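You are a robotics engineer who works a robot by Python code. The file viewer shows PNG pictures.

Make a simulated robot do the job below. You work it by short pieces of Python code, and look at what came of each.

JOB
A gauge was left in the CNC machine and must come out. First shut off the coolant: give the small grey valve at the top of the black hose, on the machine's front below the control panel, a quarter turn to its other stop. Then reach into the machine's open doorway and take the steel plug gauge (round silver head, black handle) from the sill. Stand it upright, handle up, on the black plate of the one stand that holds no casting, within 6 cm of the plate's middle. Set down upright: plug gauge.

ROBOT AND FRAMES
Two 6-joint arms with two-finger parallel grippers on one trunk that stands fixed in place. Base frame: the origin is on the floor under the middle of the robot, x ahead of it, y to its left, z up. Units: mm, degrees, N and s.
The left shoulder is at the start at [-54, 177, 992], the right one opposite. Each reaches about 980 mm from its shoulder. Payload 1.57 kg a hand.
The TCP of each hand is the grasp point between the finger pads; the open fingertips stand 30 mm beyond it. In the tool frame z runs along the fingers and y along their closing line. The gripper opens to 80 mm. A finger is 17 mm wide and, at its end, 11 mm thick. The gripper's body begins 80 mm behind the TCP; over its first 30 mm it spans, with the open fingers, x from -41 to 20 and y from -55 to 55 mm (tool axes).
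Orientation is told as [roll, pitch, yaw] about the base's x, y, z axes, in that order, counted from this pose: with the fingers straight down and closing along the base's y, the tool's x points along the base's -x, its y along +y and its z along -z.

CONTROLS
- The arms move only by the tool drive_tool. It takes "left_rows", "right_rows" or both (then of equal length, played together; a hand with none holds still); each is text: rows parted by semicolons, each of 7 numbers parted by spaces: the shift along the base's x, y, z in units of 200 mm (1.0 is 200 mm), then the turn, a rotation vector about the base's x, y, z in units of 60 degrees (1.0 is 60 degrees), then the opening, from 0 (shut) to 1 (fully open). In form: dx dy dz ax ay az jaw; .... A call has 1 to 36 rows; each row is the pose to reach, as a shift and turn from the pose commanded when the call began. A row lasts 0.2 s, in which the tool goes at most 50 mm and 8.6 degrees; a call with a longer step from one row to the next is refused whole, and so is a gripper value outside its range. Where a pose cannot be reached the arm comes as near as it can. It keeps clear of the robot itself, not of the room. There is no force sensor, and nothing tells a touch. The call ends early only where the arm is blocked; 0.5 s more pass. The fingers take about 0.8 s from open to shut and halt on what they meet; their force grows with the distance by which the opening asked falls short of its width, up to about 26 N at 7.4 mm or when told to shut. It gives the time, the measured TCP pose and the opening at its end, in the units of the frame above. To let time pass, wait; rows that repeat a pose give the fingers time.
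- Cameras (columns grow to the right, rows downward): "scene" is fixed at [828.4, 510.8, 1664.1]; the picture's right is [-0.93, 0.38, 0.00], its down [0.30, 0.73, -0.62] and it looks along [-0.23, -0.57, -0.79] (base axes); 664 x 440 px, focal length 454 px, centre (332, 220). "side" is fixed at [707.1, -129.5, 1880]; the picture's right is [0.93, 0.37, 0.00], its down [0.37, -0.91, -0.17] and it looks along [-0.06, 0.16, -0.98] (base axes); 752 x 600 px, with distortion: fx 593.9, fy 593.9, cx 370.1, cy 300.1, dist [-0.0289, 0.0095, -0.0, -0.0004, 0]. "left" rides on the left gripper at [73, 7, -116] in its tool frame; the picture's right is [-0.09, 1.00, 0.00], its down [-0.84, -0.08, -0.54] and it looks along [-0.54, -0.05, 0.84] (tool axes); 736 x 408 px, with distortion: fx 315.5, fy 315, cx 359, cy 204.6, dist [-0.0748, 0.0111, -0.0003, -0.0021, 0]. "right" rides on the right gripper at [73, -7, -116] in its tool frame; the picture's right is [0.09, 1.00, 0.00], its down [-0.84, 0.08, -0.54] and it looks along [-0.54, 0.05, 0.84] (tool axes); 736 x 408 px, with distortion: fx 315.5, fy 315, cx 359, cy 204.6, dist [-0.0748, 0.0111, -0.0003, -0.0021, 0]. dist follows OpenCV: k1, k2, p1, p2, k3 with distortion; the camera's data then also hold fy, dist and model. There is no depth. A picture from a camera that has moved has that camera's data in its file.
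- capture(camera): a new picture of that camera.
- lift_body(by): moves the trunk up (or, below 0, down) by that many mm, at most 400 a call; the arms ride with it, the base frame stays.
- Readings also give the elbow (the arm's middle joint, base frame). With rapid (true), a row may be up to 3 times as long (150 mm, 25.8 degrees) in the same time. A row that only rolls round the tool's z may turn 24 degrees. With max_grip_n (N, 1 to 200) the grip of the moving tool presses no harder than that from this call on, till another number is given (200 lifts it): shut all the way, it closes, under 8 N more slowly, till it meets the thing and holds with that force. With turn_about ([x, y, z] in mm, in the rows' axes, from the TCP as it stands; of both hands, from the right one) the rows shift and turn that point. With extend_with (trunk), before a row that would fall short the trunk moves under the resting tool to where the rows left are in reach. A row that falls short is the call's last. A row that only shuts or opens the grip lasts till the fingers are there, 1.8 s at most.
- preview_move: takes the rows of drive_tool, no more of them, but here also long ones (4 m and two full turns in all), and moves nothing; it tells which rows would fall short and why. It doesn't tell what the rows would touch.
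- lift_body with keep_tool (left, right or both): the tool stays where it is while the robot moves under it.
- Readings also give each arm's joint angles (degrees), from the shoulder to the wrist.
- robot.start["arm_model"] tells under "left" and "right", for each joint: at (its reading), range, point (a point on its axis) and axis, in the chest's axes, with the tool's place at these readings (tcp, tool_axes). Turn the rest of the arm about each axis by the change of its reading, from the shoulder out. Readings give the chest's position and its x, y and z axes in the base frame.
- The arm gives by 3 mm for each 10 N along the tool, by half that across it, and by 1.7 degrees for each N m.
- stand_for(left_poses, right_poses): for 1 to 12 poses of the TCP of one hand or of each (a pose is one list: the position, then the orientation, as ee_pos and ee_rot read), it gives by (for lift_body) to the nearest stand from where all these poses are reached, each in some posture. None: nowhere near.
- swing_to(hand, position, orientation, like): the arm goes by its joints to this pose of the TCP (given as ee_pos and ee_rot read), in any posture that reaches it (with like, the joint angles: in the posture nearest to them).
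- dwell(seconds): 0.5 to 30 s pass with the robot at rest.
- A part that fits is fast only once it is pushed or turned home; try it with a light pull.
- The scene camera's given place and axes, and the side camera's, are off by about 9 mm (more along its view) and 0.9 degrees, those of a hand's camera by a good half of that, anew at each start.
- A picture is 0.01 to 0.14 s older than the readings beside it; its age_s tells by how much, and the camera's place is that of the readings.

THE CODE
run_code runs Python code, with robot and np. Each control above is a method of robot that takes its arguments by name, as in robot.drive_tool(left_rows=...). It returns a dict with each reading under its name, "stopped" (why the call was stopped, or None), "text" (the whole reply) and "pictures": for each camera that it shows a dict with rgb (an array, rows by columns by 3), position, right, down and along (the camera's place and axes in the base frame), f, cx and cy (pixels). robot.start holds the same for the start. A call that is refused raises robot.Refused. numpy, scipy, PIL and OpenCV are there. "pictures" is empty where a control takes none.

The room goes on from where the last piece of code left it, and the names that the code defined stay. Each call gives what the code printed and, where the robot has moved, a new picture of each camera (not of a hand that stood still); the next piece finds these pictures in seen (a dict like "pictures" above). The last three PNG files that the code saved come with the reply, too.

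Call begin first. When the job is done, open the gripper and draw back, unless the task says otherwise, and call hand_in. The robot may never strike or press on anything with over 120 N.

Request:
begin()

```text
The code runs in /workdir/runs/start0.
time: 0.0
left_ee_pos: [485.0, 164.5, 1159.1]
left_ee_rot: [0.0, 0.1, 0.1]
left_width: 79.9
left_joint angles: [-1.4, 15.0, 0.0, 66.2, -0.2, 81.9, 1.4]
left_elbow: [80.9, 172.4, 1307.7]
right_ee_pos: [502.4, -319.5, 1138.5]
right_ee_rot: [0.1, -0.2, 0.0]
right_width: 79.8
right_joint angles: [16.0, 21.7, 0.0, 67.3, 2.3, 82.1, -16.1]
right_elbow: [108.2, -211.5, 1290.4]
trunk travel left (down, up): [-275.0, 53.0]
chest position: [-83.6, 1.0, 996.2]
chest axes: [[0.9899, -0.0002, -0.1418], [0.0002, 1.0, 0.0], [0.1418, 0.0, 0.9899]]
at 0 s; pictures: scene, right, left, side
```

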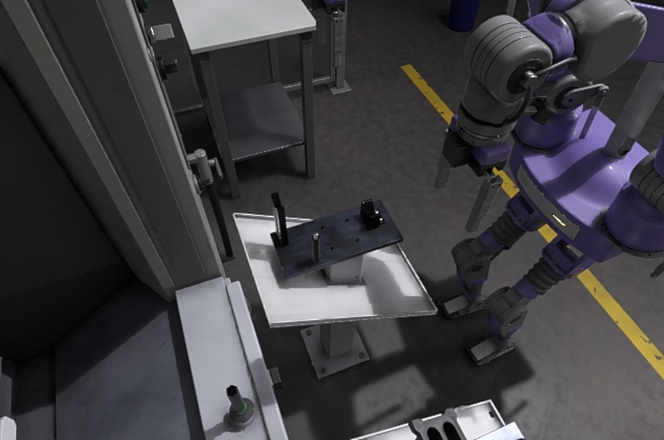

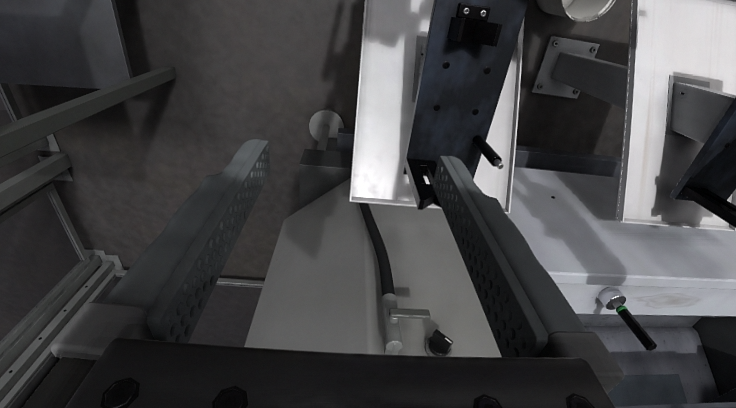

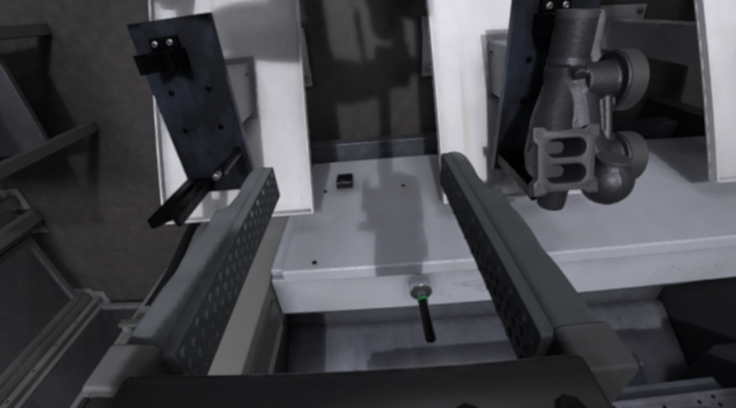

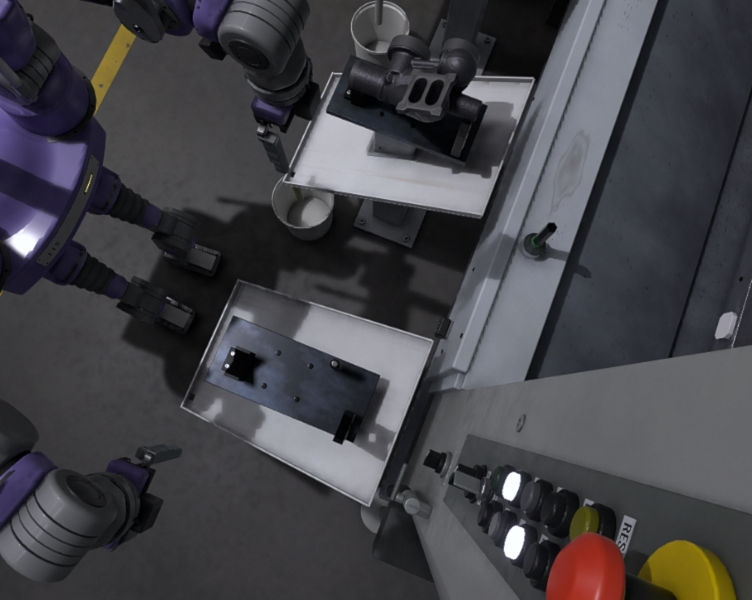

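```python
import json, cv2
from PIL import Image
s=robot.start
for k,v in s.items():
    if k=='pictures':
        for c,p in v.items():
            print(c,{a:(b if a!='rgb' else b.shape) for a,b in p.items()})
    else: print(k,':',v)
def crop(img,x0,y0,x1,y1,sc,name,gain=1.0):
    a=img[y0:y1,x0:x1].astype(np.float32)
    a=255*(a/255)**(1/gain)
    a=cv2.resize(a.astype(np.uint8),None,fx=sc,fy=sc,interpolation=cv2.INTER_CUBIC)
    Image.fromarray(a).save(name)
P=s['pictures']
crop(P['scene']['rgb'],150,120,450,340,3,'a.png',1.5)
crop(P['side']['rgb'],340,400,540,560,5,'b.png',1.5)
crop(P['right']['rgb'],330,250,490,380,6,'c.png',1.5)
```

```text
stopped : None
text : time: 0.0
left_ee_pos: [485.0, 164.5, 1159.1]
left_ee_rot: [0.0, 0.1, 0.1]
left_width: 79.9
left_joint angles: [-1.4, 15.0, 0.0, 66.2, -0.2, 81.9, 1.4]
left_elbow: [80.9, 172.4, 1307.7]
right_ee_pos: [502.4, -319.5, 1138.5]
right_ee_rot: [0.1, -0.2, 0.0]
right_width: 79.8
right_joint angles: [16.0, 21.7, 0.0, 67.3, 2.3, 82.1, -16.1]
right_elbow: [108.2, -211.5, 1290.4]
trunk travel left (down, up): [-275.0, 53.0]
chest position: [-83.6, 1.0, 996.2]
chest axes: [[0.9899, -0.0002, -0.1418], [0.0002, 1.0, 0.0], [0.1418, 0.0, 0.9899]]
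time : 0.0
left_ee_pos : [485.0, 164.5, 1159.1]
left_ee_rot : [0.0, 0.1, 0.1]
left_width : 79.9
left_joint angles : [-1.4, 15.0, 0.0, 66.2, -0.2, 81.9, 1.4]
left_elbow : [80.9, 172.4, 1307.7]
right_ee_pos : [502.4, -319.5, 1138.5]
right_ee_rot : [0.1, -0.2, 0.0]
right_width : 79.8
right_joint angles : [16.0, 21.7, 0.0, 67.3, 2.3, 82.1, -16.1]
right_elbow : [108.2, -211.5, 1290.4]
trunk travel left (down, up) : [-275.0, 53.0]
chest position : [-83.6, 1.0, 996.2]
chest axes : [[0.9899, -0.0002, -0.1418], [0.0002, 1.0, 0.0], [0.1418, 0.0, 0.9899]]
scene {'position': array([ 828.4,  510.8, 1664.1]), 'right': array([-0.9255,  0.3787,  0.    ]), 'down': array([ 0.2985,  0.7293, -0.6156]), 'along': array([-0.2332, -0.5698, -0.788 ]), 'f': 453.5, 'cx': 332.0, 'cy': 220.0, 'age_s': 0.048, 'rgb': (440, 664, 3)}
right {'position': array([ 428. , -327.1, 1252. ]), 'right': array([-0.0918,  0.9957,  0.0016]), 'down': array([0.8367, 0.0763, 0.5424]), 'along': array([ 0.5399,  0.0512, -0.8402]), 'f': 315.5, 'cx': 359.0, 'cy': 204.6, 'fy': 315.0, 'dist': array([-0.0748,  0.0111, -0.0003, -0.0021,  0.    ]), 'model': 'radial', 'age_s': 0.031, 'rgb': (408, 736, 3)}
left {'position': array([ 412.2,  172.8, 1274.9]), 'right': array([ 9.260e-02,  9.957e-01, -3.000e-04]), 'down': array([ 0.8365, -0.0777,  0.5425]), 'along': array([ 0.5402, -0.0506, -0.84  ]), 'f': 315.5, 'cx': 359.0, 'cy': 204.6, 'fy': 315.0, 'dist': array([-0.0748,  0.0111, -0.0003, -0.0021,  0.    ]), 'model': 'radial', 'age_s': 0.02, 'rgb': (408, 736, 3)}
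side {'position': array([ 707.1, -129.5, 1880. ]), 'right': array([0.9275, 0.3738, 0.    ]), 'down': array([ 0.3682, -0.9136, -0.1723]), 'along': array([-0.0644,  0.1598, -0.985 ]), 'f': 593.9, 'cx': 370.1, 'cy': 300.1, 'fy': 593.9, 'dist': array([-0.0289,  0.0095, -0.    , -0.0004,  0.    ]), 'model': 'radial', 'age_s': 0.034, 'rgb': (600, 752, 3)}
arm_model : {'left': {'at': [-1.39, 15.02, 0.0, 66.22, -0.2, 81.86, 1.38], 'range': [[-129.0, 129.0], [-52.0, 84.0], [0.0, 0.0], [28.0, 167.0], [-164.0, 164.0], [-115.0, 115.0], [-172.0, 172.0]], 'point': [[30.0, 176.6, -161.9], [30.0, 176.6, 0.0], [56.7, 175.9, 99.4], [118.9, 174.4, 331.5], [408.8, 167.4, 459.2], [508.7, 165.0, 459.2], [517.9, 165.0, 394.9]], 'axis': [[0.0, 0.0, 1.0], [0.0, 0.0, 0.0], [0.0, 0.0, 0.0], [0.0, 0.0, 0.0], [-0.9997, 0.0242, 0.0], [0.0242, 0.9997, 0.0036], [-0.1416, -0.0001, 0.9899]], 'slides': [False, False, False, False, False, False, False], 'tcp': [539.9, 165.0, 241.4], 'tool_axes': [[-0.9899, 0.0004, -0.1416], [0.0004, 1.0, 0.0002], [0.1416, 0.0001, -0.9899]]}, 'right': {'at': [15.96, 21.74, 0.0, 67.34, 2.3, 82.11, -16.14], 'range': [[-129.0, 129.0], [-52.0, 84.0], [0.0, 0.0], [28.0, 167.0], [-164.0, 164.0], [-115.0, 115.0], [-172.0, 172.0]], 'point': [[30.0, -176.6, -161.9], [30.0, -176.6, 0.0], [66.7, -187.0, 95.6], [152.2, -211.5, 318.8], [433.3, -291.9, 440.9], [529.4, -319.4, 440.9], [538.7, -319.4, 376.5]], 'axis': [[0.0, 0.0, -1.0], [0.0, 0.0, 0.0], [0.0, 0.0, 0.0], [0.0, 0.0, 0.0], [0.9615, -0.275, 0.0], [0.2747, 0.9607, 0.0402], [0.1429, 0.0005, -0.9897]], 'slides': [False, False, False, False, False, False, False], 'tcp': [560.9, -319.3, 223.1], 'tool_axes': [[-0.9897, -0.0004, -0.1429], [-0.0005, 1.0, 0.0005], [0.1429, 0.0005, -0.9897]]}}
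at 0 s; pictures: a.png, b.png, c.png
```

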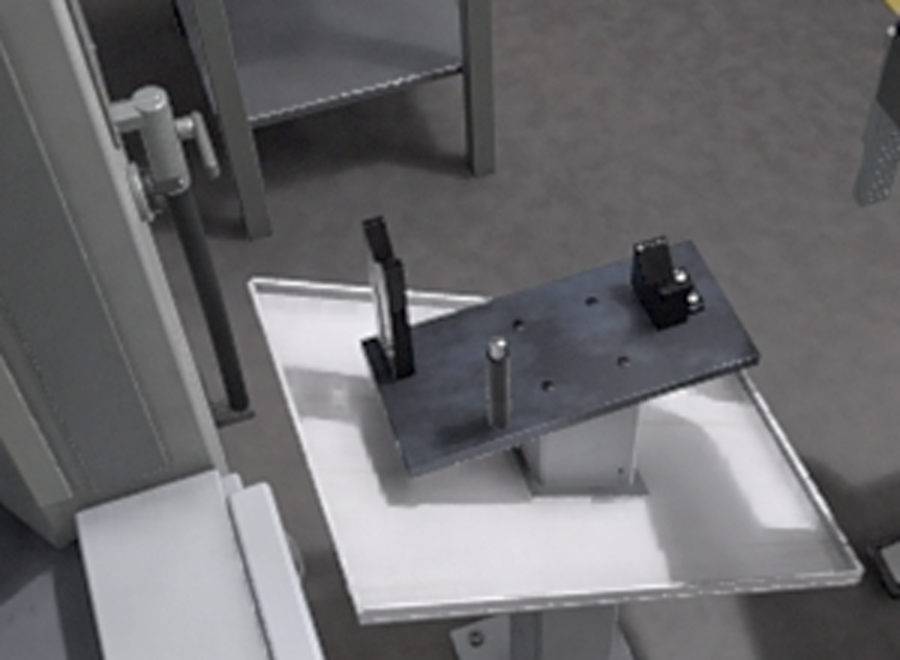

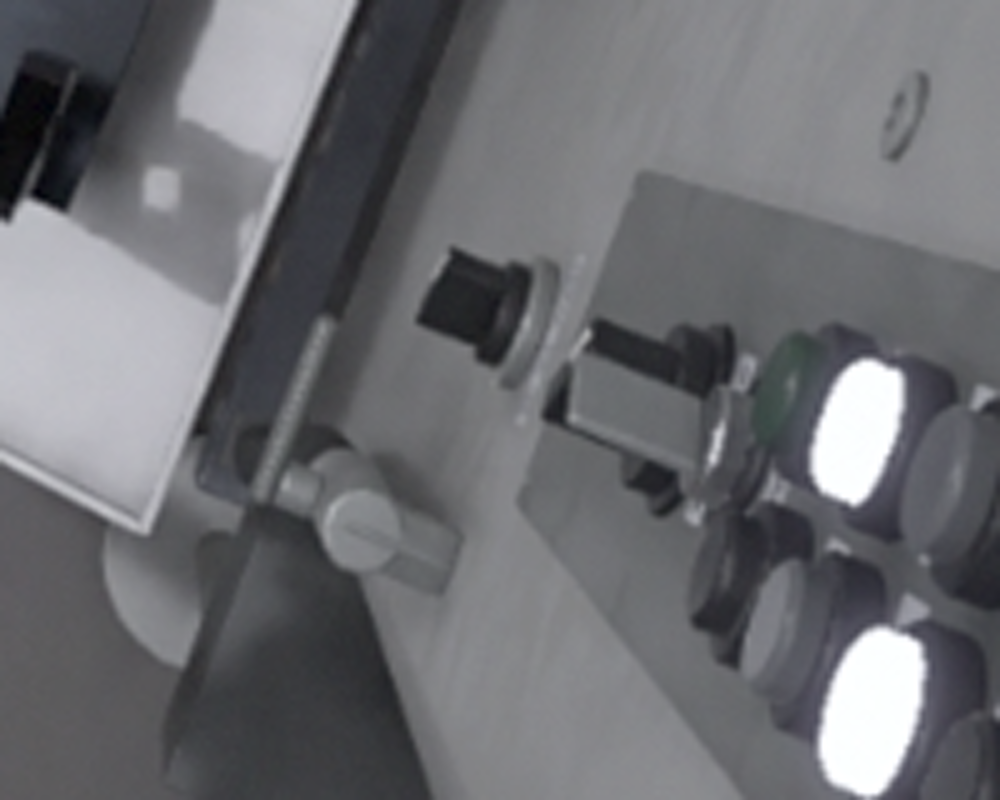

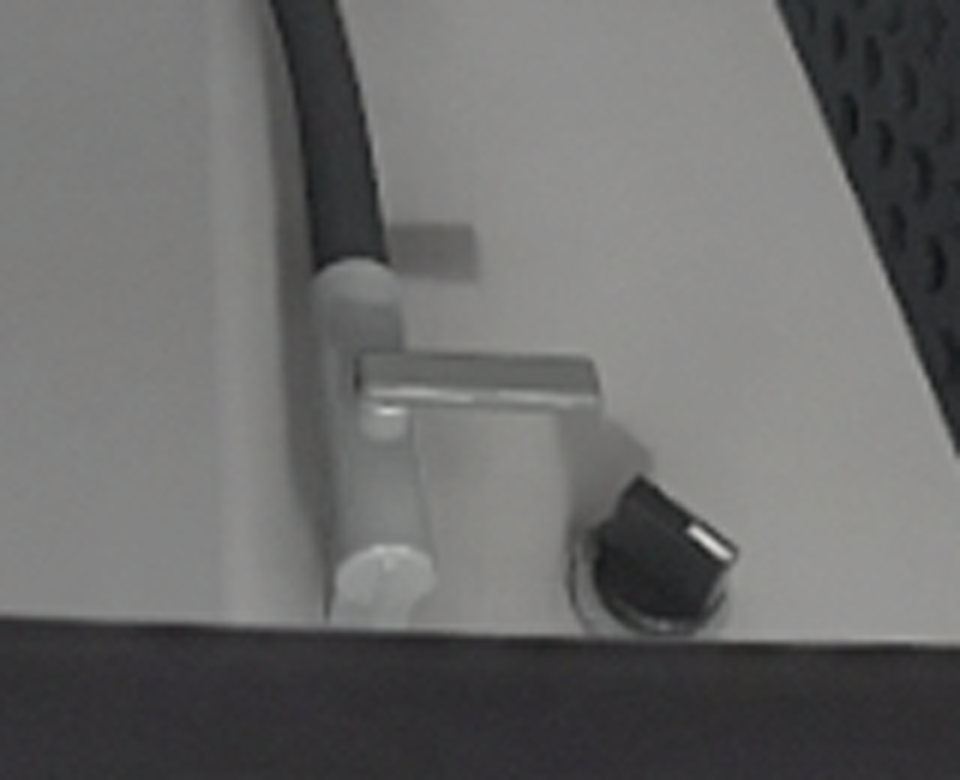

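```python
from scipy.spatial.transform import Rotation as Rot
np.set_printoptions(precision=1,suppress=True)
def KD(p):
    K=np.array([[p['f'],0,p['cx']],[0,p.get('fy',p['f']),p['cy']],[0,0,1.]])
    D=np.array(p.get('dist',np.zeros(5)),float)
    return K,D
def Rc(p): return np.array([p['right'],p['down'],p['along']],float).T
def ray(p,u,v):
    K,D=KD(p)
    x=cv2.undistortPointsIter(np.array([[[u,v]]],float),K,D,None,None,(3,100,1e-9))[0,0]
    d=Rc(p)@np.array([x[0],x[1],1]); return np.array(p['position'],float),d/np.linalg.norm(d)
def proj(p,X):
    K,D=KD(p); X=np.atleast_2d(np.array(X,float))
    c=(X-p['position'])@Rc(p)
    return cv2.projectPoints(c,np.zeros(3),np.zeros(3),K,D)[0][:,0]
def tri(*obs):
    A=np.zeros((3,3));b=np.zeros(3);rs=[]
    for p,u,v in obs:
        o,d=ray(p,u,v);M=np.eye(3)-np.outer(d,d);A+=M;b+=M@o;rs.append((o,M))
    X=np.linalg.solve(A,b)
    return X,np.array([np.linalg.norm(M@(X-o)) for o,M in rs])
def onz(p,u,v,z):
    o,d=ray(p,u,v);return o+d*(z-o[2])/d[2]
sc,sd,R0,L0=P['scene'],P['side'],P['right'],P['left']
print('valve top',tri((sc,150+150/3,120+97/3),(sd,340+360/5,400+530/5),(R0,330+385/6,250+577/6)))
print('lever tip',tri((sc,150+213/3,120+173/3),(sd,340+325/5,400+320/5),(R0,330+597/6,250+380/6)))
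print('lever root',tri((sc,150+197/3,120+116/3),(sd,340+262/5,400+495/5),(R0,330+362/6,250+380/6)))
print('knob',tri((sd,340+435/5,400+285/5),(R0,330+690/6,250+520/6)))
print('gauge top',tri((sc,232,390),(sd,552,227),(R0,652,346),(L0,431,338)))
print('gauge base',tri((sc,240,412),(sd,536,246),(R0,611,299),(L0,421,291)))
print('pin top',tri((sc,316,236),(sd,334,364),(R0,498,163),(L0,217,176)))
crop(P['scene']['rgb'],190,360,290,440,8,'a.png',1.5)
crop(P['side']['rgb'],170,270,450,520,4,'b.png',1.5)
crop(P['left']['rgb'],370,260,480,360,8,'c.png',1.5)
```

```text
valve top (array([ 818.3, -241.4,  999. ]), array([2.3, 2.3, 0.5]))
lever tip (array([ 792. , -192. ,  960.9]), array([3.2, 2.9, 1. ]))
lever root (array([ 791.2, -247.7,  964.8]), array([1.6, 1.9, 0.9]))
knob (array([ 812.8, -168.8,  984.4]), array([1., 1.]))
gauge top (array([880.5, 246.5, 957.1]), array([5.4, 6.9, 6.9, 8.9]))
gauge base (array([886.7, 246.3, 844.9]), array([ 4.9,  7.7,  9.3, 12.3]))
pin top (array([624.4, -86.2, 804.1]), array([4.4, 4.6, 6.2, 9.7]))
at 0 s; pictures: a.png, b.png, c.png
```

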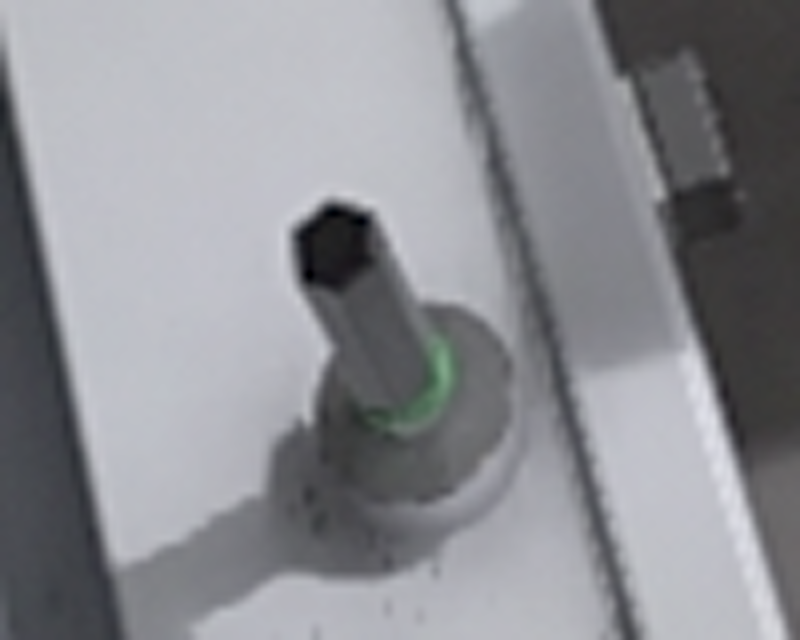

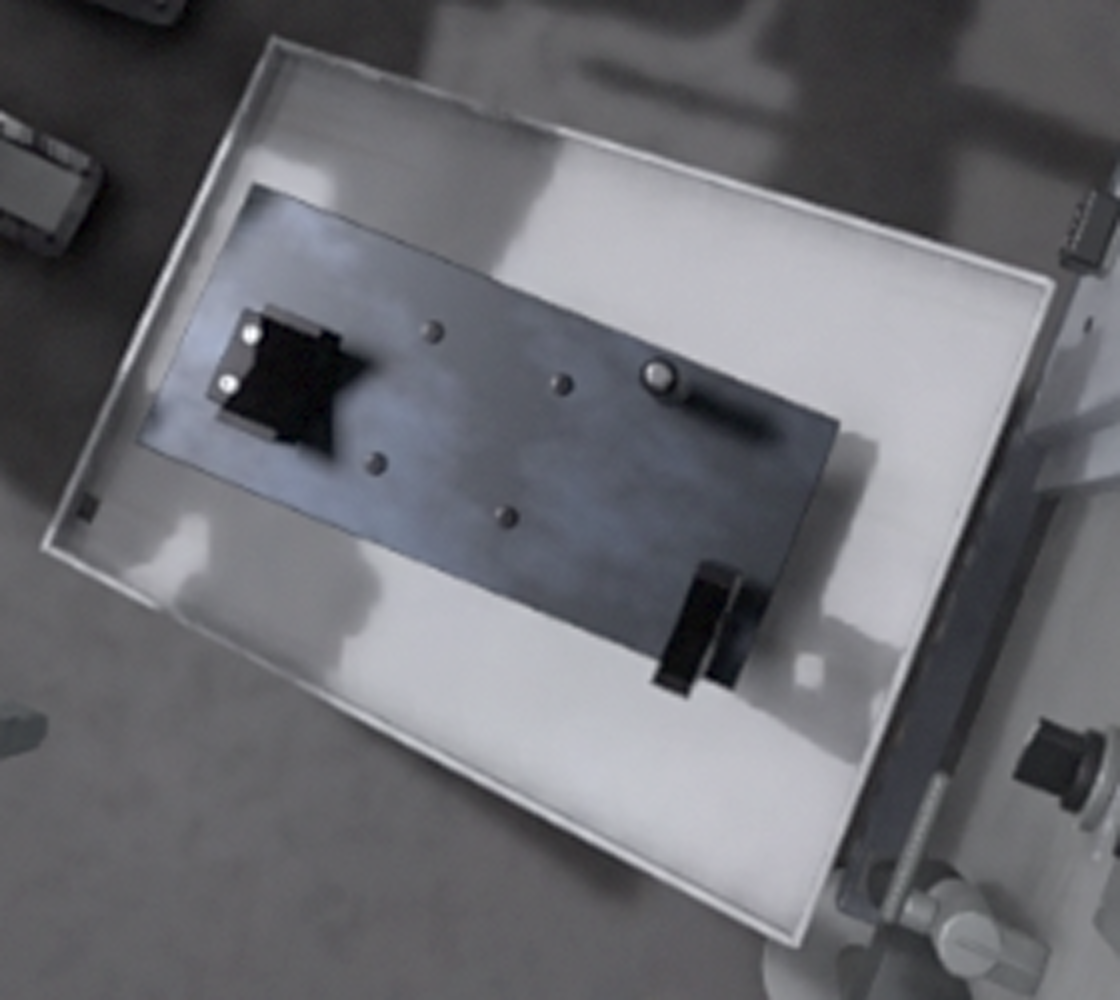

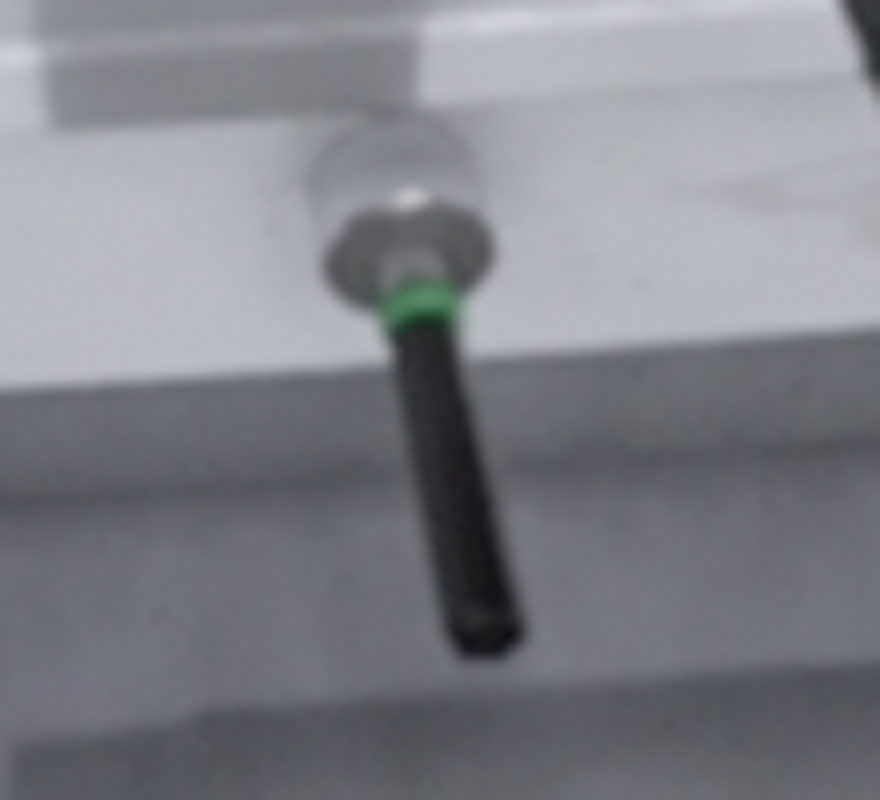

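```python
def S(u,v): return (sc,150+u/3,120+v/3)
def T(u,v): return (sd,170+u/4,270+v/4)
cs=[]
for a,b in [((758,355),(253,185)),((412,470),(840,422)),((362,342),(735,688)),((692,241),(138,440))]:
    X,e=tri(S(*a),T(*b));print('corner',X,e);cs.append(X)
print(np.mean(cs,0))
for a,b in [((623,361),(432,331)),((547,385),(562,383)),((518,325),(506,517)),((591,301),(376,463))]:
    X,e=tri(S(*a),T(*b));print('hole',X,e)
print('clamp top',tri(S(374,220),T(672,688)))
print('vblock top',tri(S(650,242),T(245,430)))
for a,b in [((862,572),(275,38)),((360,612),(1052,283)),((250,282),(797,945))]:
    X,e=tri(S(*a),T(*b));print('tray',X,e)
print('sill corner',tri((sc,176,291),(sd,526,381)))
print('sill corner2',tri((sc,222,277),(sd,463,388)))
def rotm(rpy):
    return Rot.from_euler('xyz',rpy,degrees=True).as_matrix()@np.diag([-1,1,-1.])
def rpy(M):
    return Rot.from_matrix(M@np.diag([-1,1,-1.])).as_euler('xyz',degrees=True)
print(rotm([0,-90,0]))
for pose in [[780,-247,965,0,-90,0],[780,-247,965,90,0,90],[780,-247,965,0,-60,0],[780,-247,965,0,-45,0]]:
    print(pose,rotm(pose[3:]).T.round(2).tolist())
    try: print(robot.stand_for(right_poses=[pose]))
    except Exception as e: print(e)
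```

```text
corner [384.2 -71.1 680.9] [2.2 2.2]
corner [707.4 -70.9 688.2] [2.9 2.9]
corner [ 707.2 -209.9  691.7] [2.2 2.2]
corner [ 383.3 -210.2  685.3] [0.9 0.9]
[ 545.5 -140.5  686.5]
hole [ 500.4 -105.4  689. ] [2.5 2.5]
hole [ 572.  -105.1  692. ] [3.2 3.2]
hole [ 571.4 -176.1  690.3] [2.8 2.8]
hole [ 500.8 -175.9  691.2] [2.3 2.3]
clamp top (array([ 681.4, -209.5,  844.1]), array([1.1, 1.1]))
vblock top (array([ 443.6, -182.9,  740.1]), array([0.7, 0.7]))
tray [276.4  36.6 377. ] [3.1 3.1]
tray [783.   33.6 686.2] [5.2 5.2]
tray [ 781.  -310.   696.1] [3. 3.]
sill corner (array([938. ,   0.8, 892.3]), array([5.5, 5.5]))
sill corner2 (array([852.7, -43.1, 821.9]), array([3.8, 3.8]))
[[-0.  0.  1.]
 [ 0.  1.  0.]
 [-1.  0. -0.]]
[780, -247, 965, 0, -90, 0] [[-0.0, 0.0, -1.0], [0.0, 1.0, 0.0], [1.0, 0.0, -0.0]]
{'stopped': None, 'text': 'by: 0.0', 'by': 0.0, 'pictures': {}}
[780, -247, 965, 90, 0, 90] [[-0.0, -1.0, 0.0], [-0.0, 0.0, 1.0], [-1.0, 0.0, -0.0]]
{'stopped': None, 'text': 'by: None', 'by': None, 'pictures': {}}
[780, -247, 965, 0, -60, 0] [[-0.5, 0.0, -0.87], [0.0, 1.0, 0.0], [0.87, 0.0, -0.5]]
{'stopped': None, 'text': 'by: 0.0', 'by': 0.0, 'pictures': {}}
[780, -247, 965, 0, -45, 0] [[-0.71, 0.0, -0.71], [0.0, 1.0, 0.0], [0.71, 0.0, -0.71]]
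{'stopped': None, 'text': 'by: 0.0', 'by': 0.0, 'pictures': {}}
at 0 s; pictures: scene, side
```

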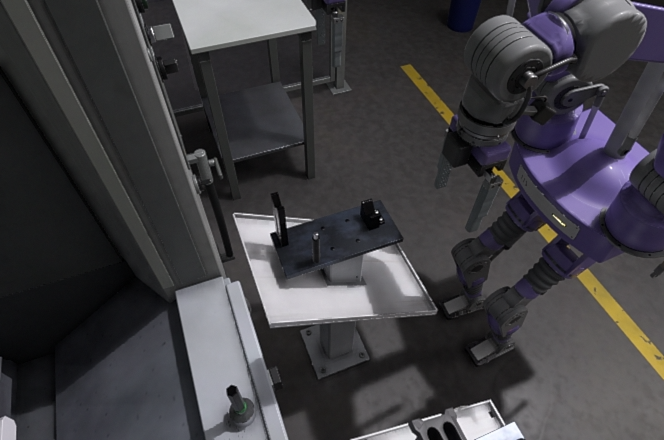

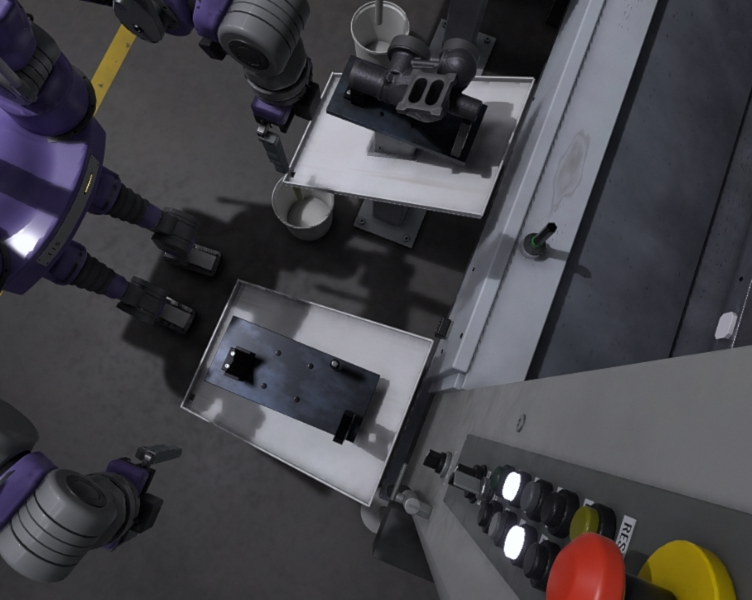

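```python
st=dict(robot.start)
jawc={'left':1.0,'right':1.0}
def upd(r):
    global st
    if 'left_ee_pos' in r: st=r
    return r
def pose(h): return np.array(st[h+'_ee_pos'],float),rotm(st[h+'_ee_rot'])
def show(h):
    print('t',st['time'],h,st[h+'_ee_pos'],st[h+'_ee_rot'],'w',st[h+'_width'],'q',st[h+'_joint angles'],'elb',st[h+'_elbow'],'chest',st['chest position'],'stopped',st['stopped'])
def mkrows(h,wps,jaw=None,mm=30,deg=6,ease=True):
    p0,R0_=pose(h); pa,Ra=p0,R0_; rows=[]
    j=jawc[h] if jaw is None else jaw
    for pb,Rb in wps:
        pb=pa if pb is None else np.array(pb,float); Rb=Ra if Rb is None else Rb
        rv=Rot.from_matrix(Rb@Ra.T).as_rotvec()
        n=max(1,int(np.ceil(max(np.linalg.norm(pb-pa)/mm,np.degrees(np.linalg.norm(rv))/deg))))
        for i in range(1,n+1):
            t=i/n; p=pa+(pb-pa)*t; R=Rot.from_rotvec(rv*t).as_matrix()@Ra
            w=np.degrees(Rot.from_matrix(R@R0_.T).as_rotvec())/60
            rows.append(list((p-p0)/200)+list(w)+[j])
        pa,Ra=pb,Rb
    return rows
def txt(rows): return '; '.join(' '.join('%.5f'%x for x in r) for r in rows)
def prev(h,wps,**k):
    r=robot.preview_move(**{h+'_rows':txt(mkrows(h,wps,**k))});print(r['text']);return r
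def go(h,wps,jaw=None,mm=30,deg=6,**k):
    rows=mkrows(h,wps,jaw,mm,deg)
    assert len(rows)<=36,len(rows)
    if jaw is not None: jawc[h]=jaw
    r=upd(robot.drive_tool(**{h+'_rows':txt(rows)},**k));show(h)
    extra=[l for l in r['text'].split('\n') if not l.startswith(('time','left_','right_','trunk travel','chest'))]
    if extra: print(extra)
    return r
wp=[([560,-280,1080],rotm([0,-35,0])),([660,-230,975],rotm([0,-57,0]))]
prev('right',wp)
```

```text
every row is in reach
at 0 s; pictures: scene, side
```

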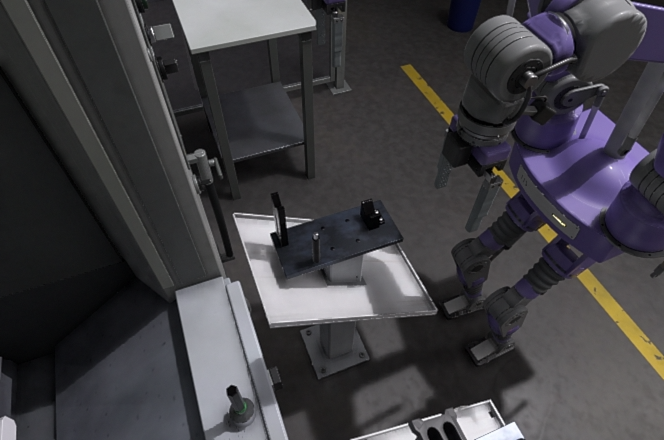

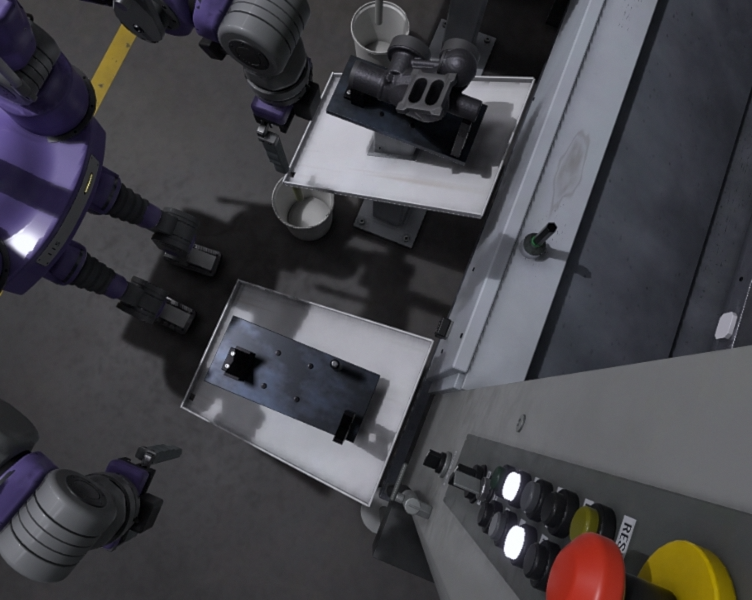

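```python
r=go('right',wp)
V1=robot.capture(camera='right')['pictures']['right']
print({k:v for k,v in V1.items() if k!='rgb'})
print(proj(V1,[[791,-247,965],[792,-192,961]]))
crop(V1['rgb'],260,130,480,290,5,'a.png',1.3)
```

```text
t 2.9 right [660.3, -230.6, 974.5] [-0.1, -56.6, -0.3] w 79.8 q [5.9, 22.2, 0.0, 116.2, 11.7, 25.8, -12.9] elb [118.0, -190.9, 1288.4] chest [-83.5, 1.0, 996.2] stopped None
["right joints allow a turn about the tool's z of: [180.0, -160.0]"]
{'position': array([ 523.4, -236.8,  975.8]), 'right': array([-0. ,  1. , -0.1]), 'down': array([0. , 0.1, 1. ]), 'along': array([ 1.,  0., -0.]), 'f': 315.5, 'cx': 359.0, 'cy': 204.6, 'fy': 315.0, 'dist': array([-0.1,  0. , -0. , -0. ,  0. ]), 'model': 'radial', 'age_s': 0.041}
[[333.7 193.2]
 [398.1 193.7]]
at 3 s; pictures: scene, right, side, a.png
```

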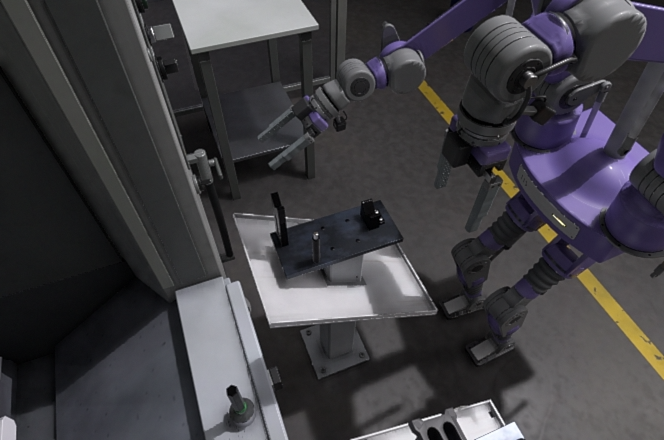

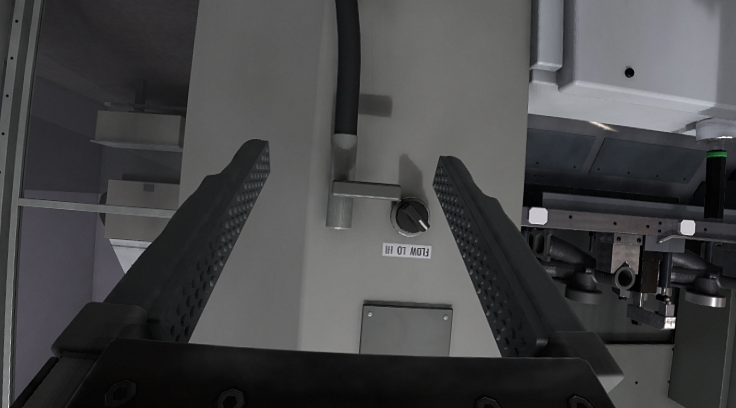

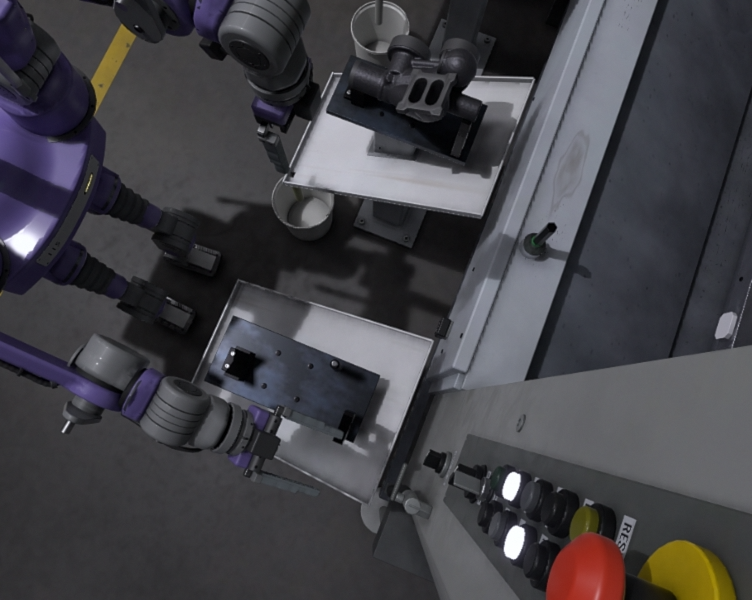

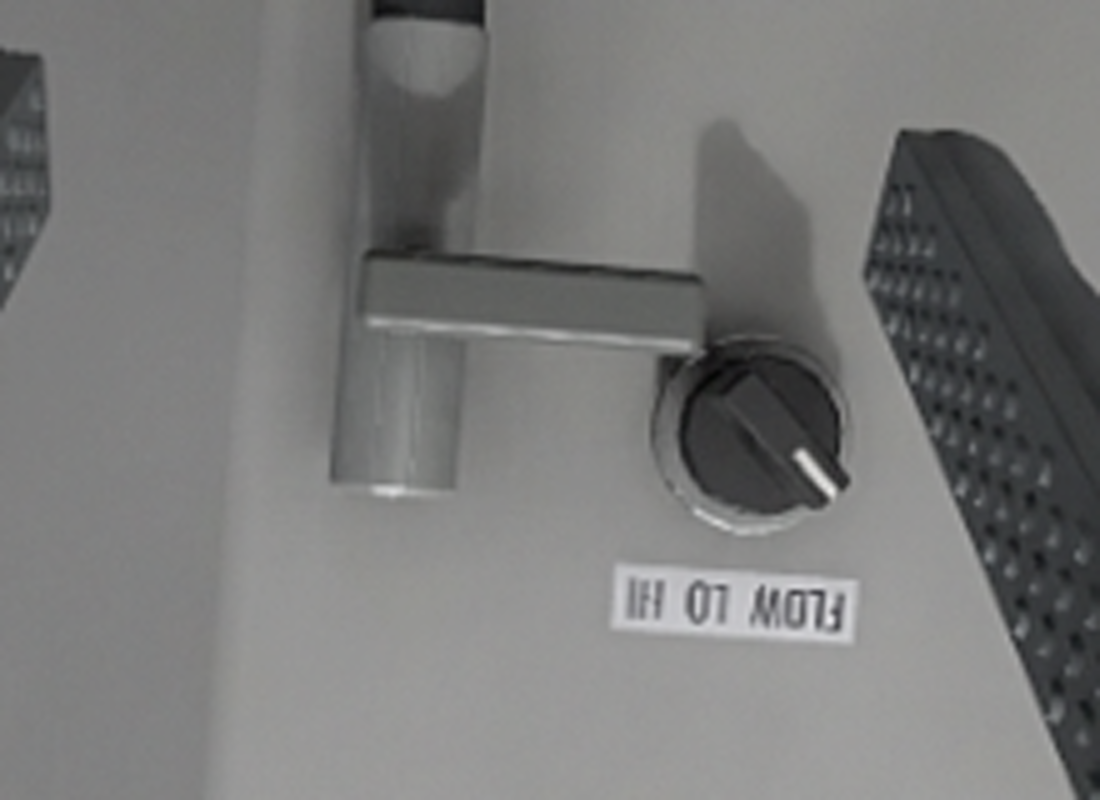

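```python
def snap(h):
    r=robot.capture(camera=h); p=dict(r['pictures'][h]); p['tcp'],p['Rt']=pose(h); return p
V1['tcp'],V1['Rt']=pose('right')
r=go('right',[([700,-170,985],rotm([0,-57,-30]))])
V2=snap('right')
r=go('right',[([660,-230,985],rotm([0,-57,0])),([700,-290,985],rotm([0,-57,30]))])
V3=snap('right')
for V,n in ((V2,'a.png'),(V3,'b.png')):
    c=proj(V,[791,-215,965])[0];print(c)
crop(V2['rgb'],260,90,480,270,5,'a.png',1.3)
crop(V3['rgb'],260,90,480,270,5,'b.png',1.3)
```

```text
t 4.4 right [701.7, -170.8, 985.2] [-0.3, -57.1, -29.7] w 79.8 q [-9.8, 31.4, 0.0, 107.8, -51.8, 44.4, 64.9] elb [161.6, -147.0, 1257.5] chest [-83.6, 1.0, 996.2] stopped None
["right joints allow a turn about the tool's z of: [100.0, -230.0]"]
t 6.9 right [698.9, -288.1, 985.3] [0.1, -57.6, 30.3] w 79.8 q [19.8, 35.9, 0.0, 105.2, 57.5, 53.0, -73.4] elb [173.0, -243.9, 1241.7] chest [-83.6, 1.0, 996.1] stopped None
["right joints allow a turn about the tool's z of: [240.0, -100.0]"]
[362.2 177.2]
[371.9 180. ]
at 7 s; pictures: scene, right, side, a.png, b.png
```

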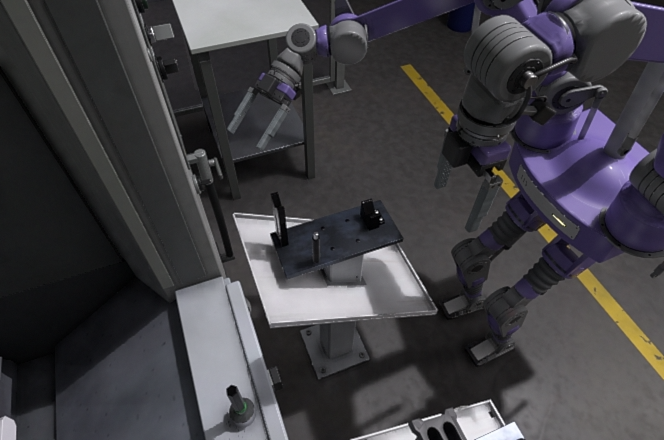

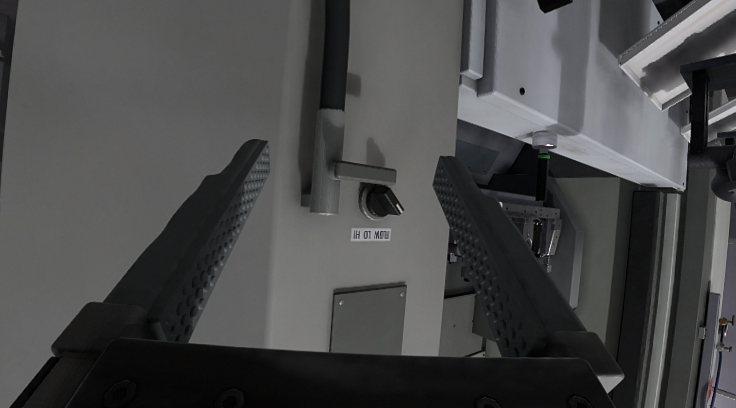

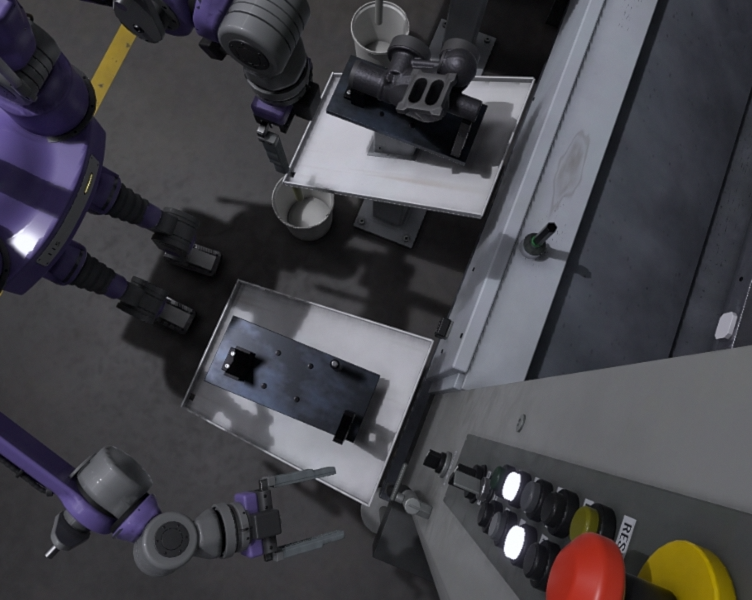

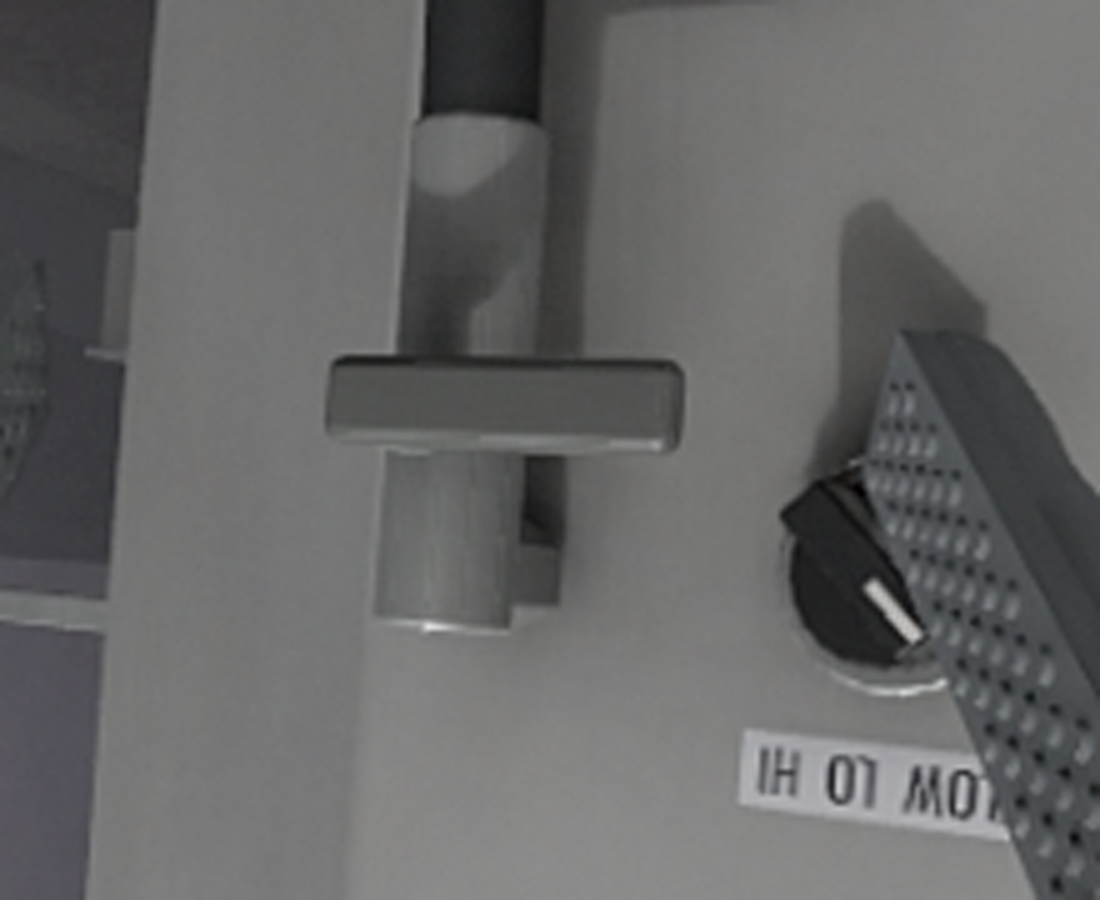

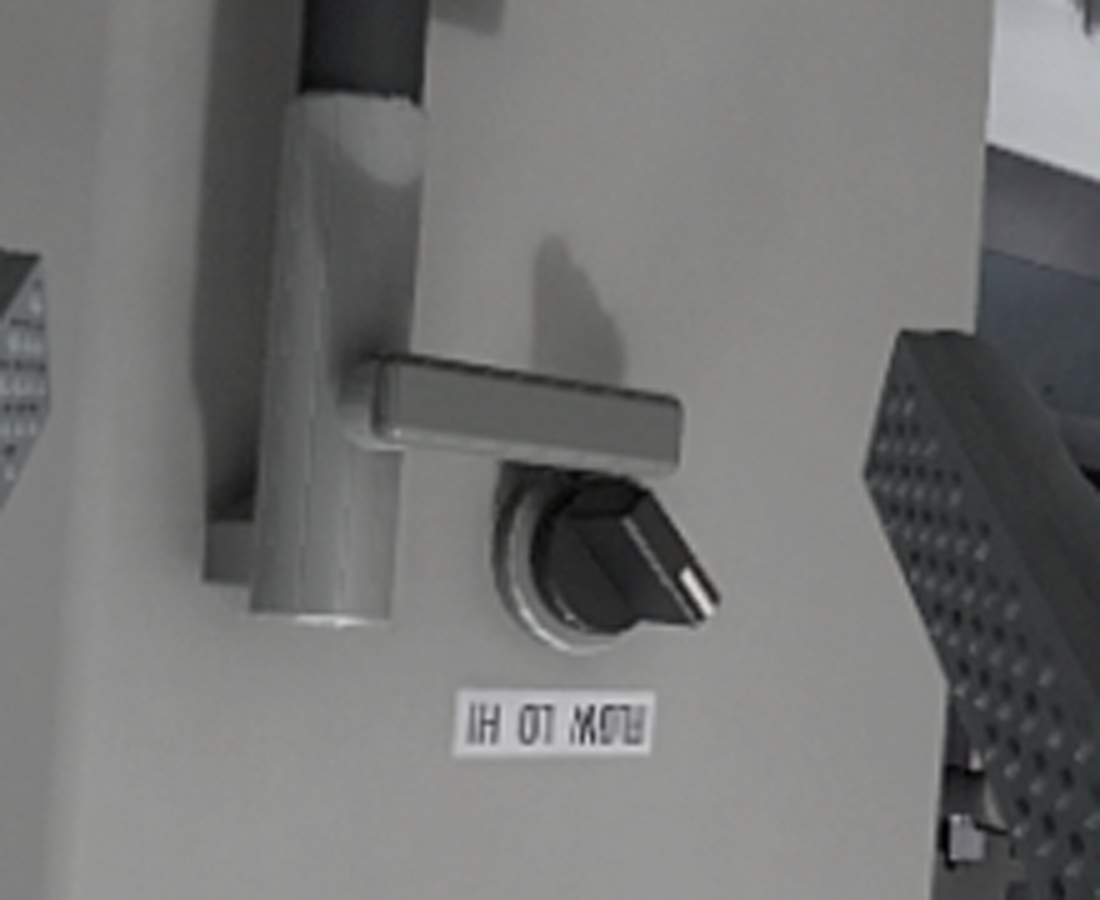

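```python
def cp(V,x0,y0,s,U,W): return (V,x0+(U+.5)/s-.5,y0+(W+.5)/s-.5)
a=lambda U,W:cp(V1,260,130,5,U,W); b=lambda U,W:cp(V2,260,90,5,U,W); c=lambda U,W:cp(V3,260,90,5,U,W)
feat={
'lev_root_lo':[a(370,259),b(334,366),c(388,364)],
'lev_root_hi':[a(367,316),b(330,433),c(385,428)],
'lev_tip_lo':[a(701,281),b(672,370),c(681,408)],
'lev_tip_hi':[a(697,344),b(666,440),c(677,464)],
'lab_a':[a(616,563),b(744,730),c(456,689)],
'lab_b':[a(611,628),b(738,802),c(452,758)],
'lab_c':[a(858,580),c(656,691)],
'lab_d':[a(854,643),c(652,753)],
'body_top':[a(393,488),b(442,624),c(320,616)],
}
for k,v in feat.items(): print(k,*tri(*v))
Rg=np.array([[0,-1,0],[0,0,-1],[1,0,0.]]).T
print(rpy(Rg))
go('right',[([620,-230,1010],rotm([0,-65,0]))])
r=upd(robot.swing_to(hand='right',position=[660,-215,1000],orientation=[float(x) for x in rpy(Rg)],like=[5,20,0,118,-30,-10,-60]));show('right');print(r['text'])
V4=snap('right')
```

```text
lev_root_lo [ 790.9 -248.1  954.8] [0.3 0.5 0.3]
lev_root_hi [ 790.9 -247.9  964.9] [0.3 0.3 0.2]
lev_tip_lo [ 791.6 -190.6  954.3] [0.6 0.4 0.6]
lev_tip_hi [ 791.5 -190.6  964.6] [0.5 0.3 0.3]
lab_a [ 851.  -194.1 1009.8] [0.3 0.5 0.3]
lab_b [ 850.7 -194.  1023.3] [0.3 0.1 0.2]
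lab_c [ 849.8 -143.  1009.1] [0.3 0.3]
lab_d [ 849.9 -142.7 1022.6] [0.1 0.1]
body_top [ 820.9 -241.2  995.2] [0.3 0.1 0.3]
[-90.   0.  90.]
t 8.6 right [620.6, -232.3, 1010.4] [0.3, -64.6, -0.4] w 79.8 q [6.8, 13.7, 0.0, 119.3, 20.5, 18.3, -21.3] elb [73.7, -184.4, 1308.9] chest [-83.6, 1.0, 996.1] stopped None
["right joints allow a turn about the tool's z of: [190.0, -150.0]"]
t 10.3 right [660.1, -215.7, 1000.0] [-90.2, 0.3, 90.0] w 79.8 q [4.5, 28.9, 0.0, 134.9, -27.7, -9.5, -62.1] elb [150.7, -191.6, 1267.4] chest [-83.6, 1.1, 996.1] stopped None
time: 10.3
left_ee_pos: [484.9, 164.6, 1159.1]
left_ee_rot: [0.0, 0.1, 0.1]
left_width: 79.9
left_joint angles: [-1.4, 15.0, 0.0, 66.2, -0.2, 81.9, 1.4]
left_elbow: [80.9, 172.4, 1307.7]
right_ee_pos: [660.1, -215.7, 1000.0]
right_ee_rot: [-90.2, 0.3, 90.0]
right_width: 79.8
right_joint angles: [4.5, 28.9, 0.0, 134.9, -27.7, -9.5, -62.1]
right_elbow: [150.7, -191.6, 1267.4]
trunk travel left (down, up): [-275.0, 53.0]
chest position: [-83.6, 1.1, 996.1]
chest axes: [[0.9899, 0.0, -0.1418], [0.0, 1.0, -0.0001], [0.1418, 0.0001, 0.9899]]
at 10 s; pictures: scene, right, side
```

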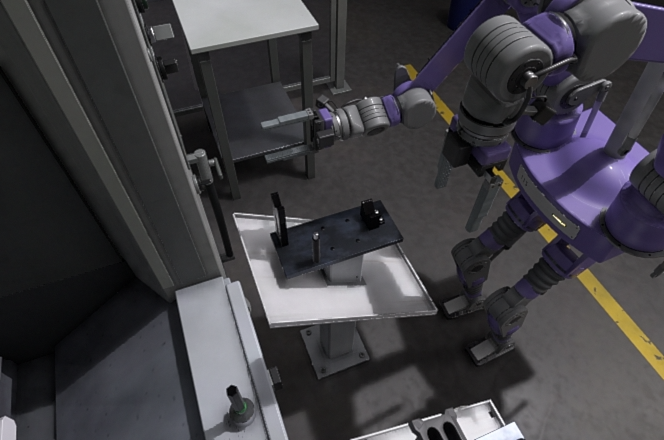

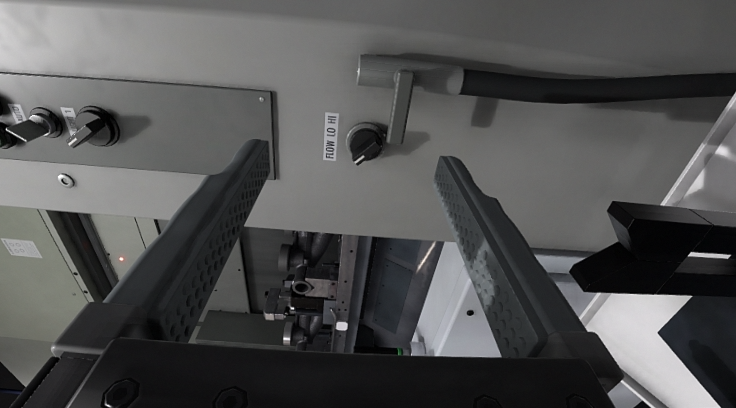

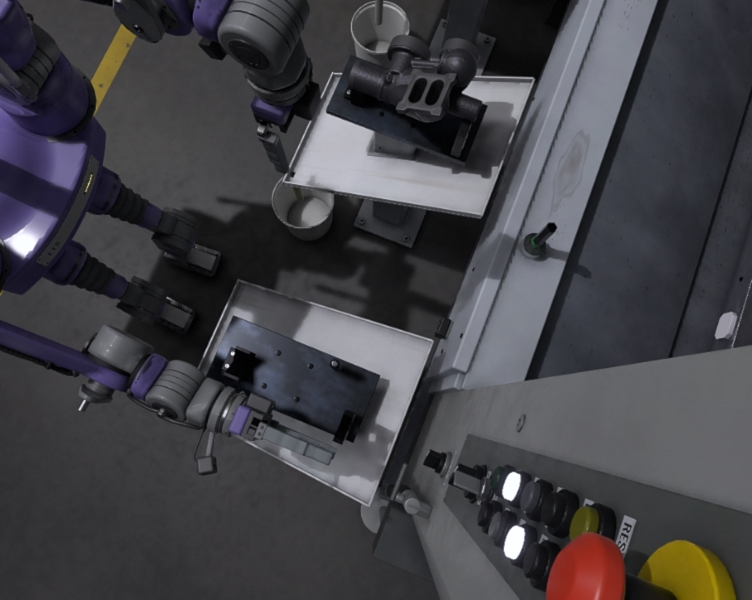

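```python
go('right',[([730,-214,960],Rg)],jaw=0.45,mm=15)
V5=snap('right')
print(proj(V5,[[790.9,-248.1,954.8],[790.9,-247.9,964.9],[791.6,-190.6,954.3],[791.5,-190.6,964.6]]))
crop(V4['rgb'],300,40,480,180,6,'a.png',1.3)
crop(V5['rgb'],250,70,450,250,5,'b.png',1.3)
```

```text
t 11.8 right [730.1, -214.0, 959.6] [-90.1, 0.1, 89.9] w 35.9 q [3.7, 41.4, 0.0, 131.4, -24.2, -8.9, -65.6] elb [205.7, -191.0, 1215.4] chest [-83.5, 1.0, 996.2] stopped None
["right joints allow a turn about the tool's z of: [240.0, -110.0]"]
[[373.5  88.1]
 [355.   86.7]
 [363.8 179.9]
 [347.8 178.6]]
at 12 s; pictures: scene, right, side, a.png, b.png
```

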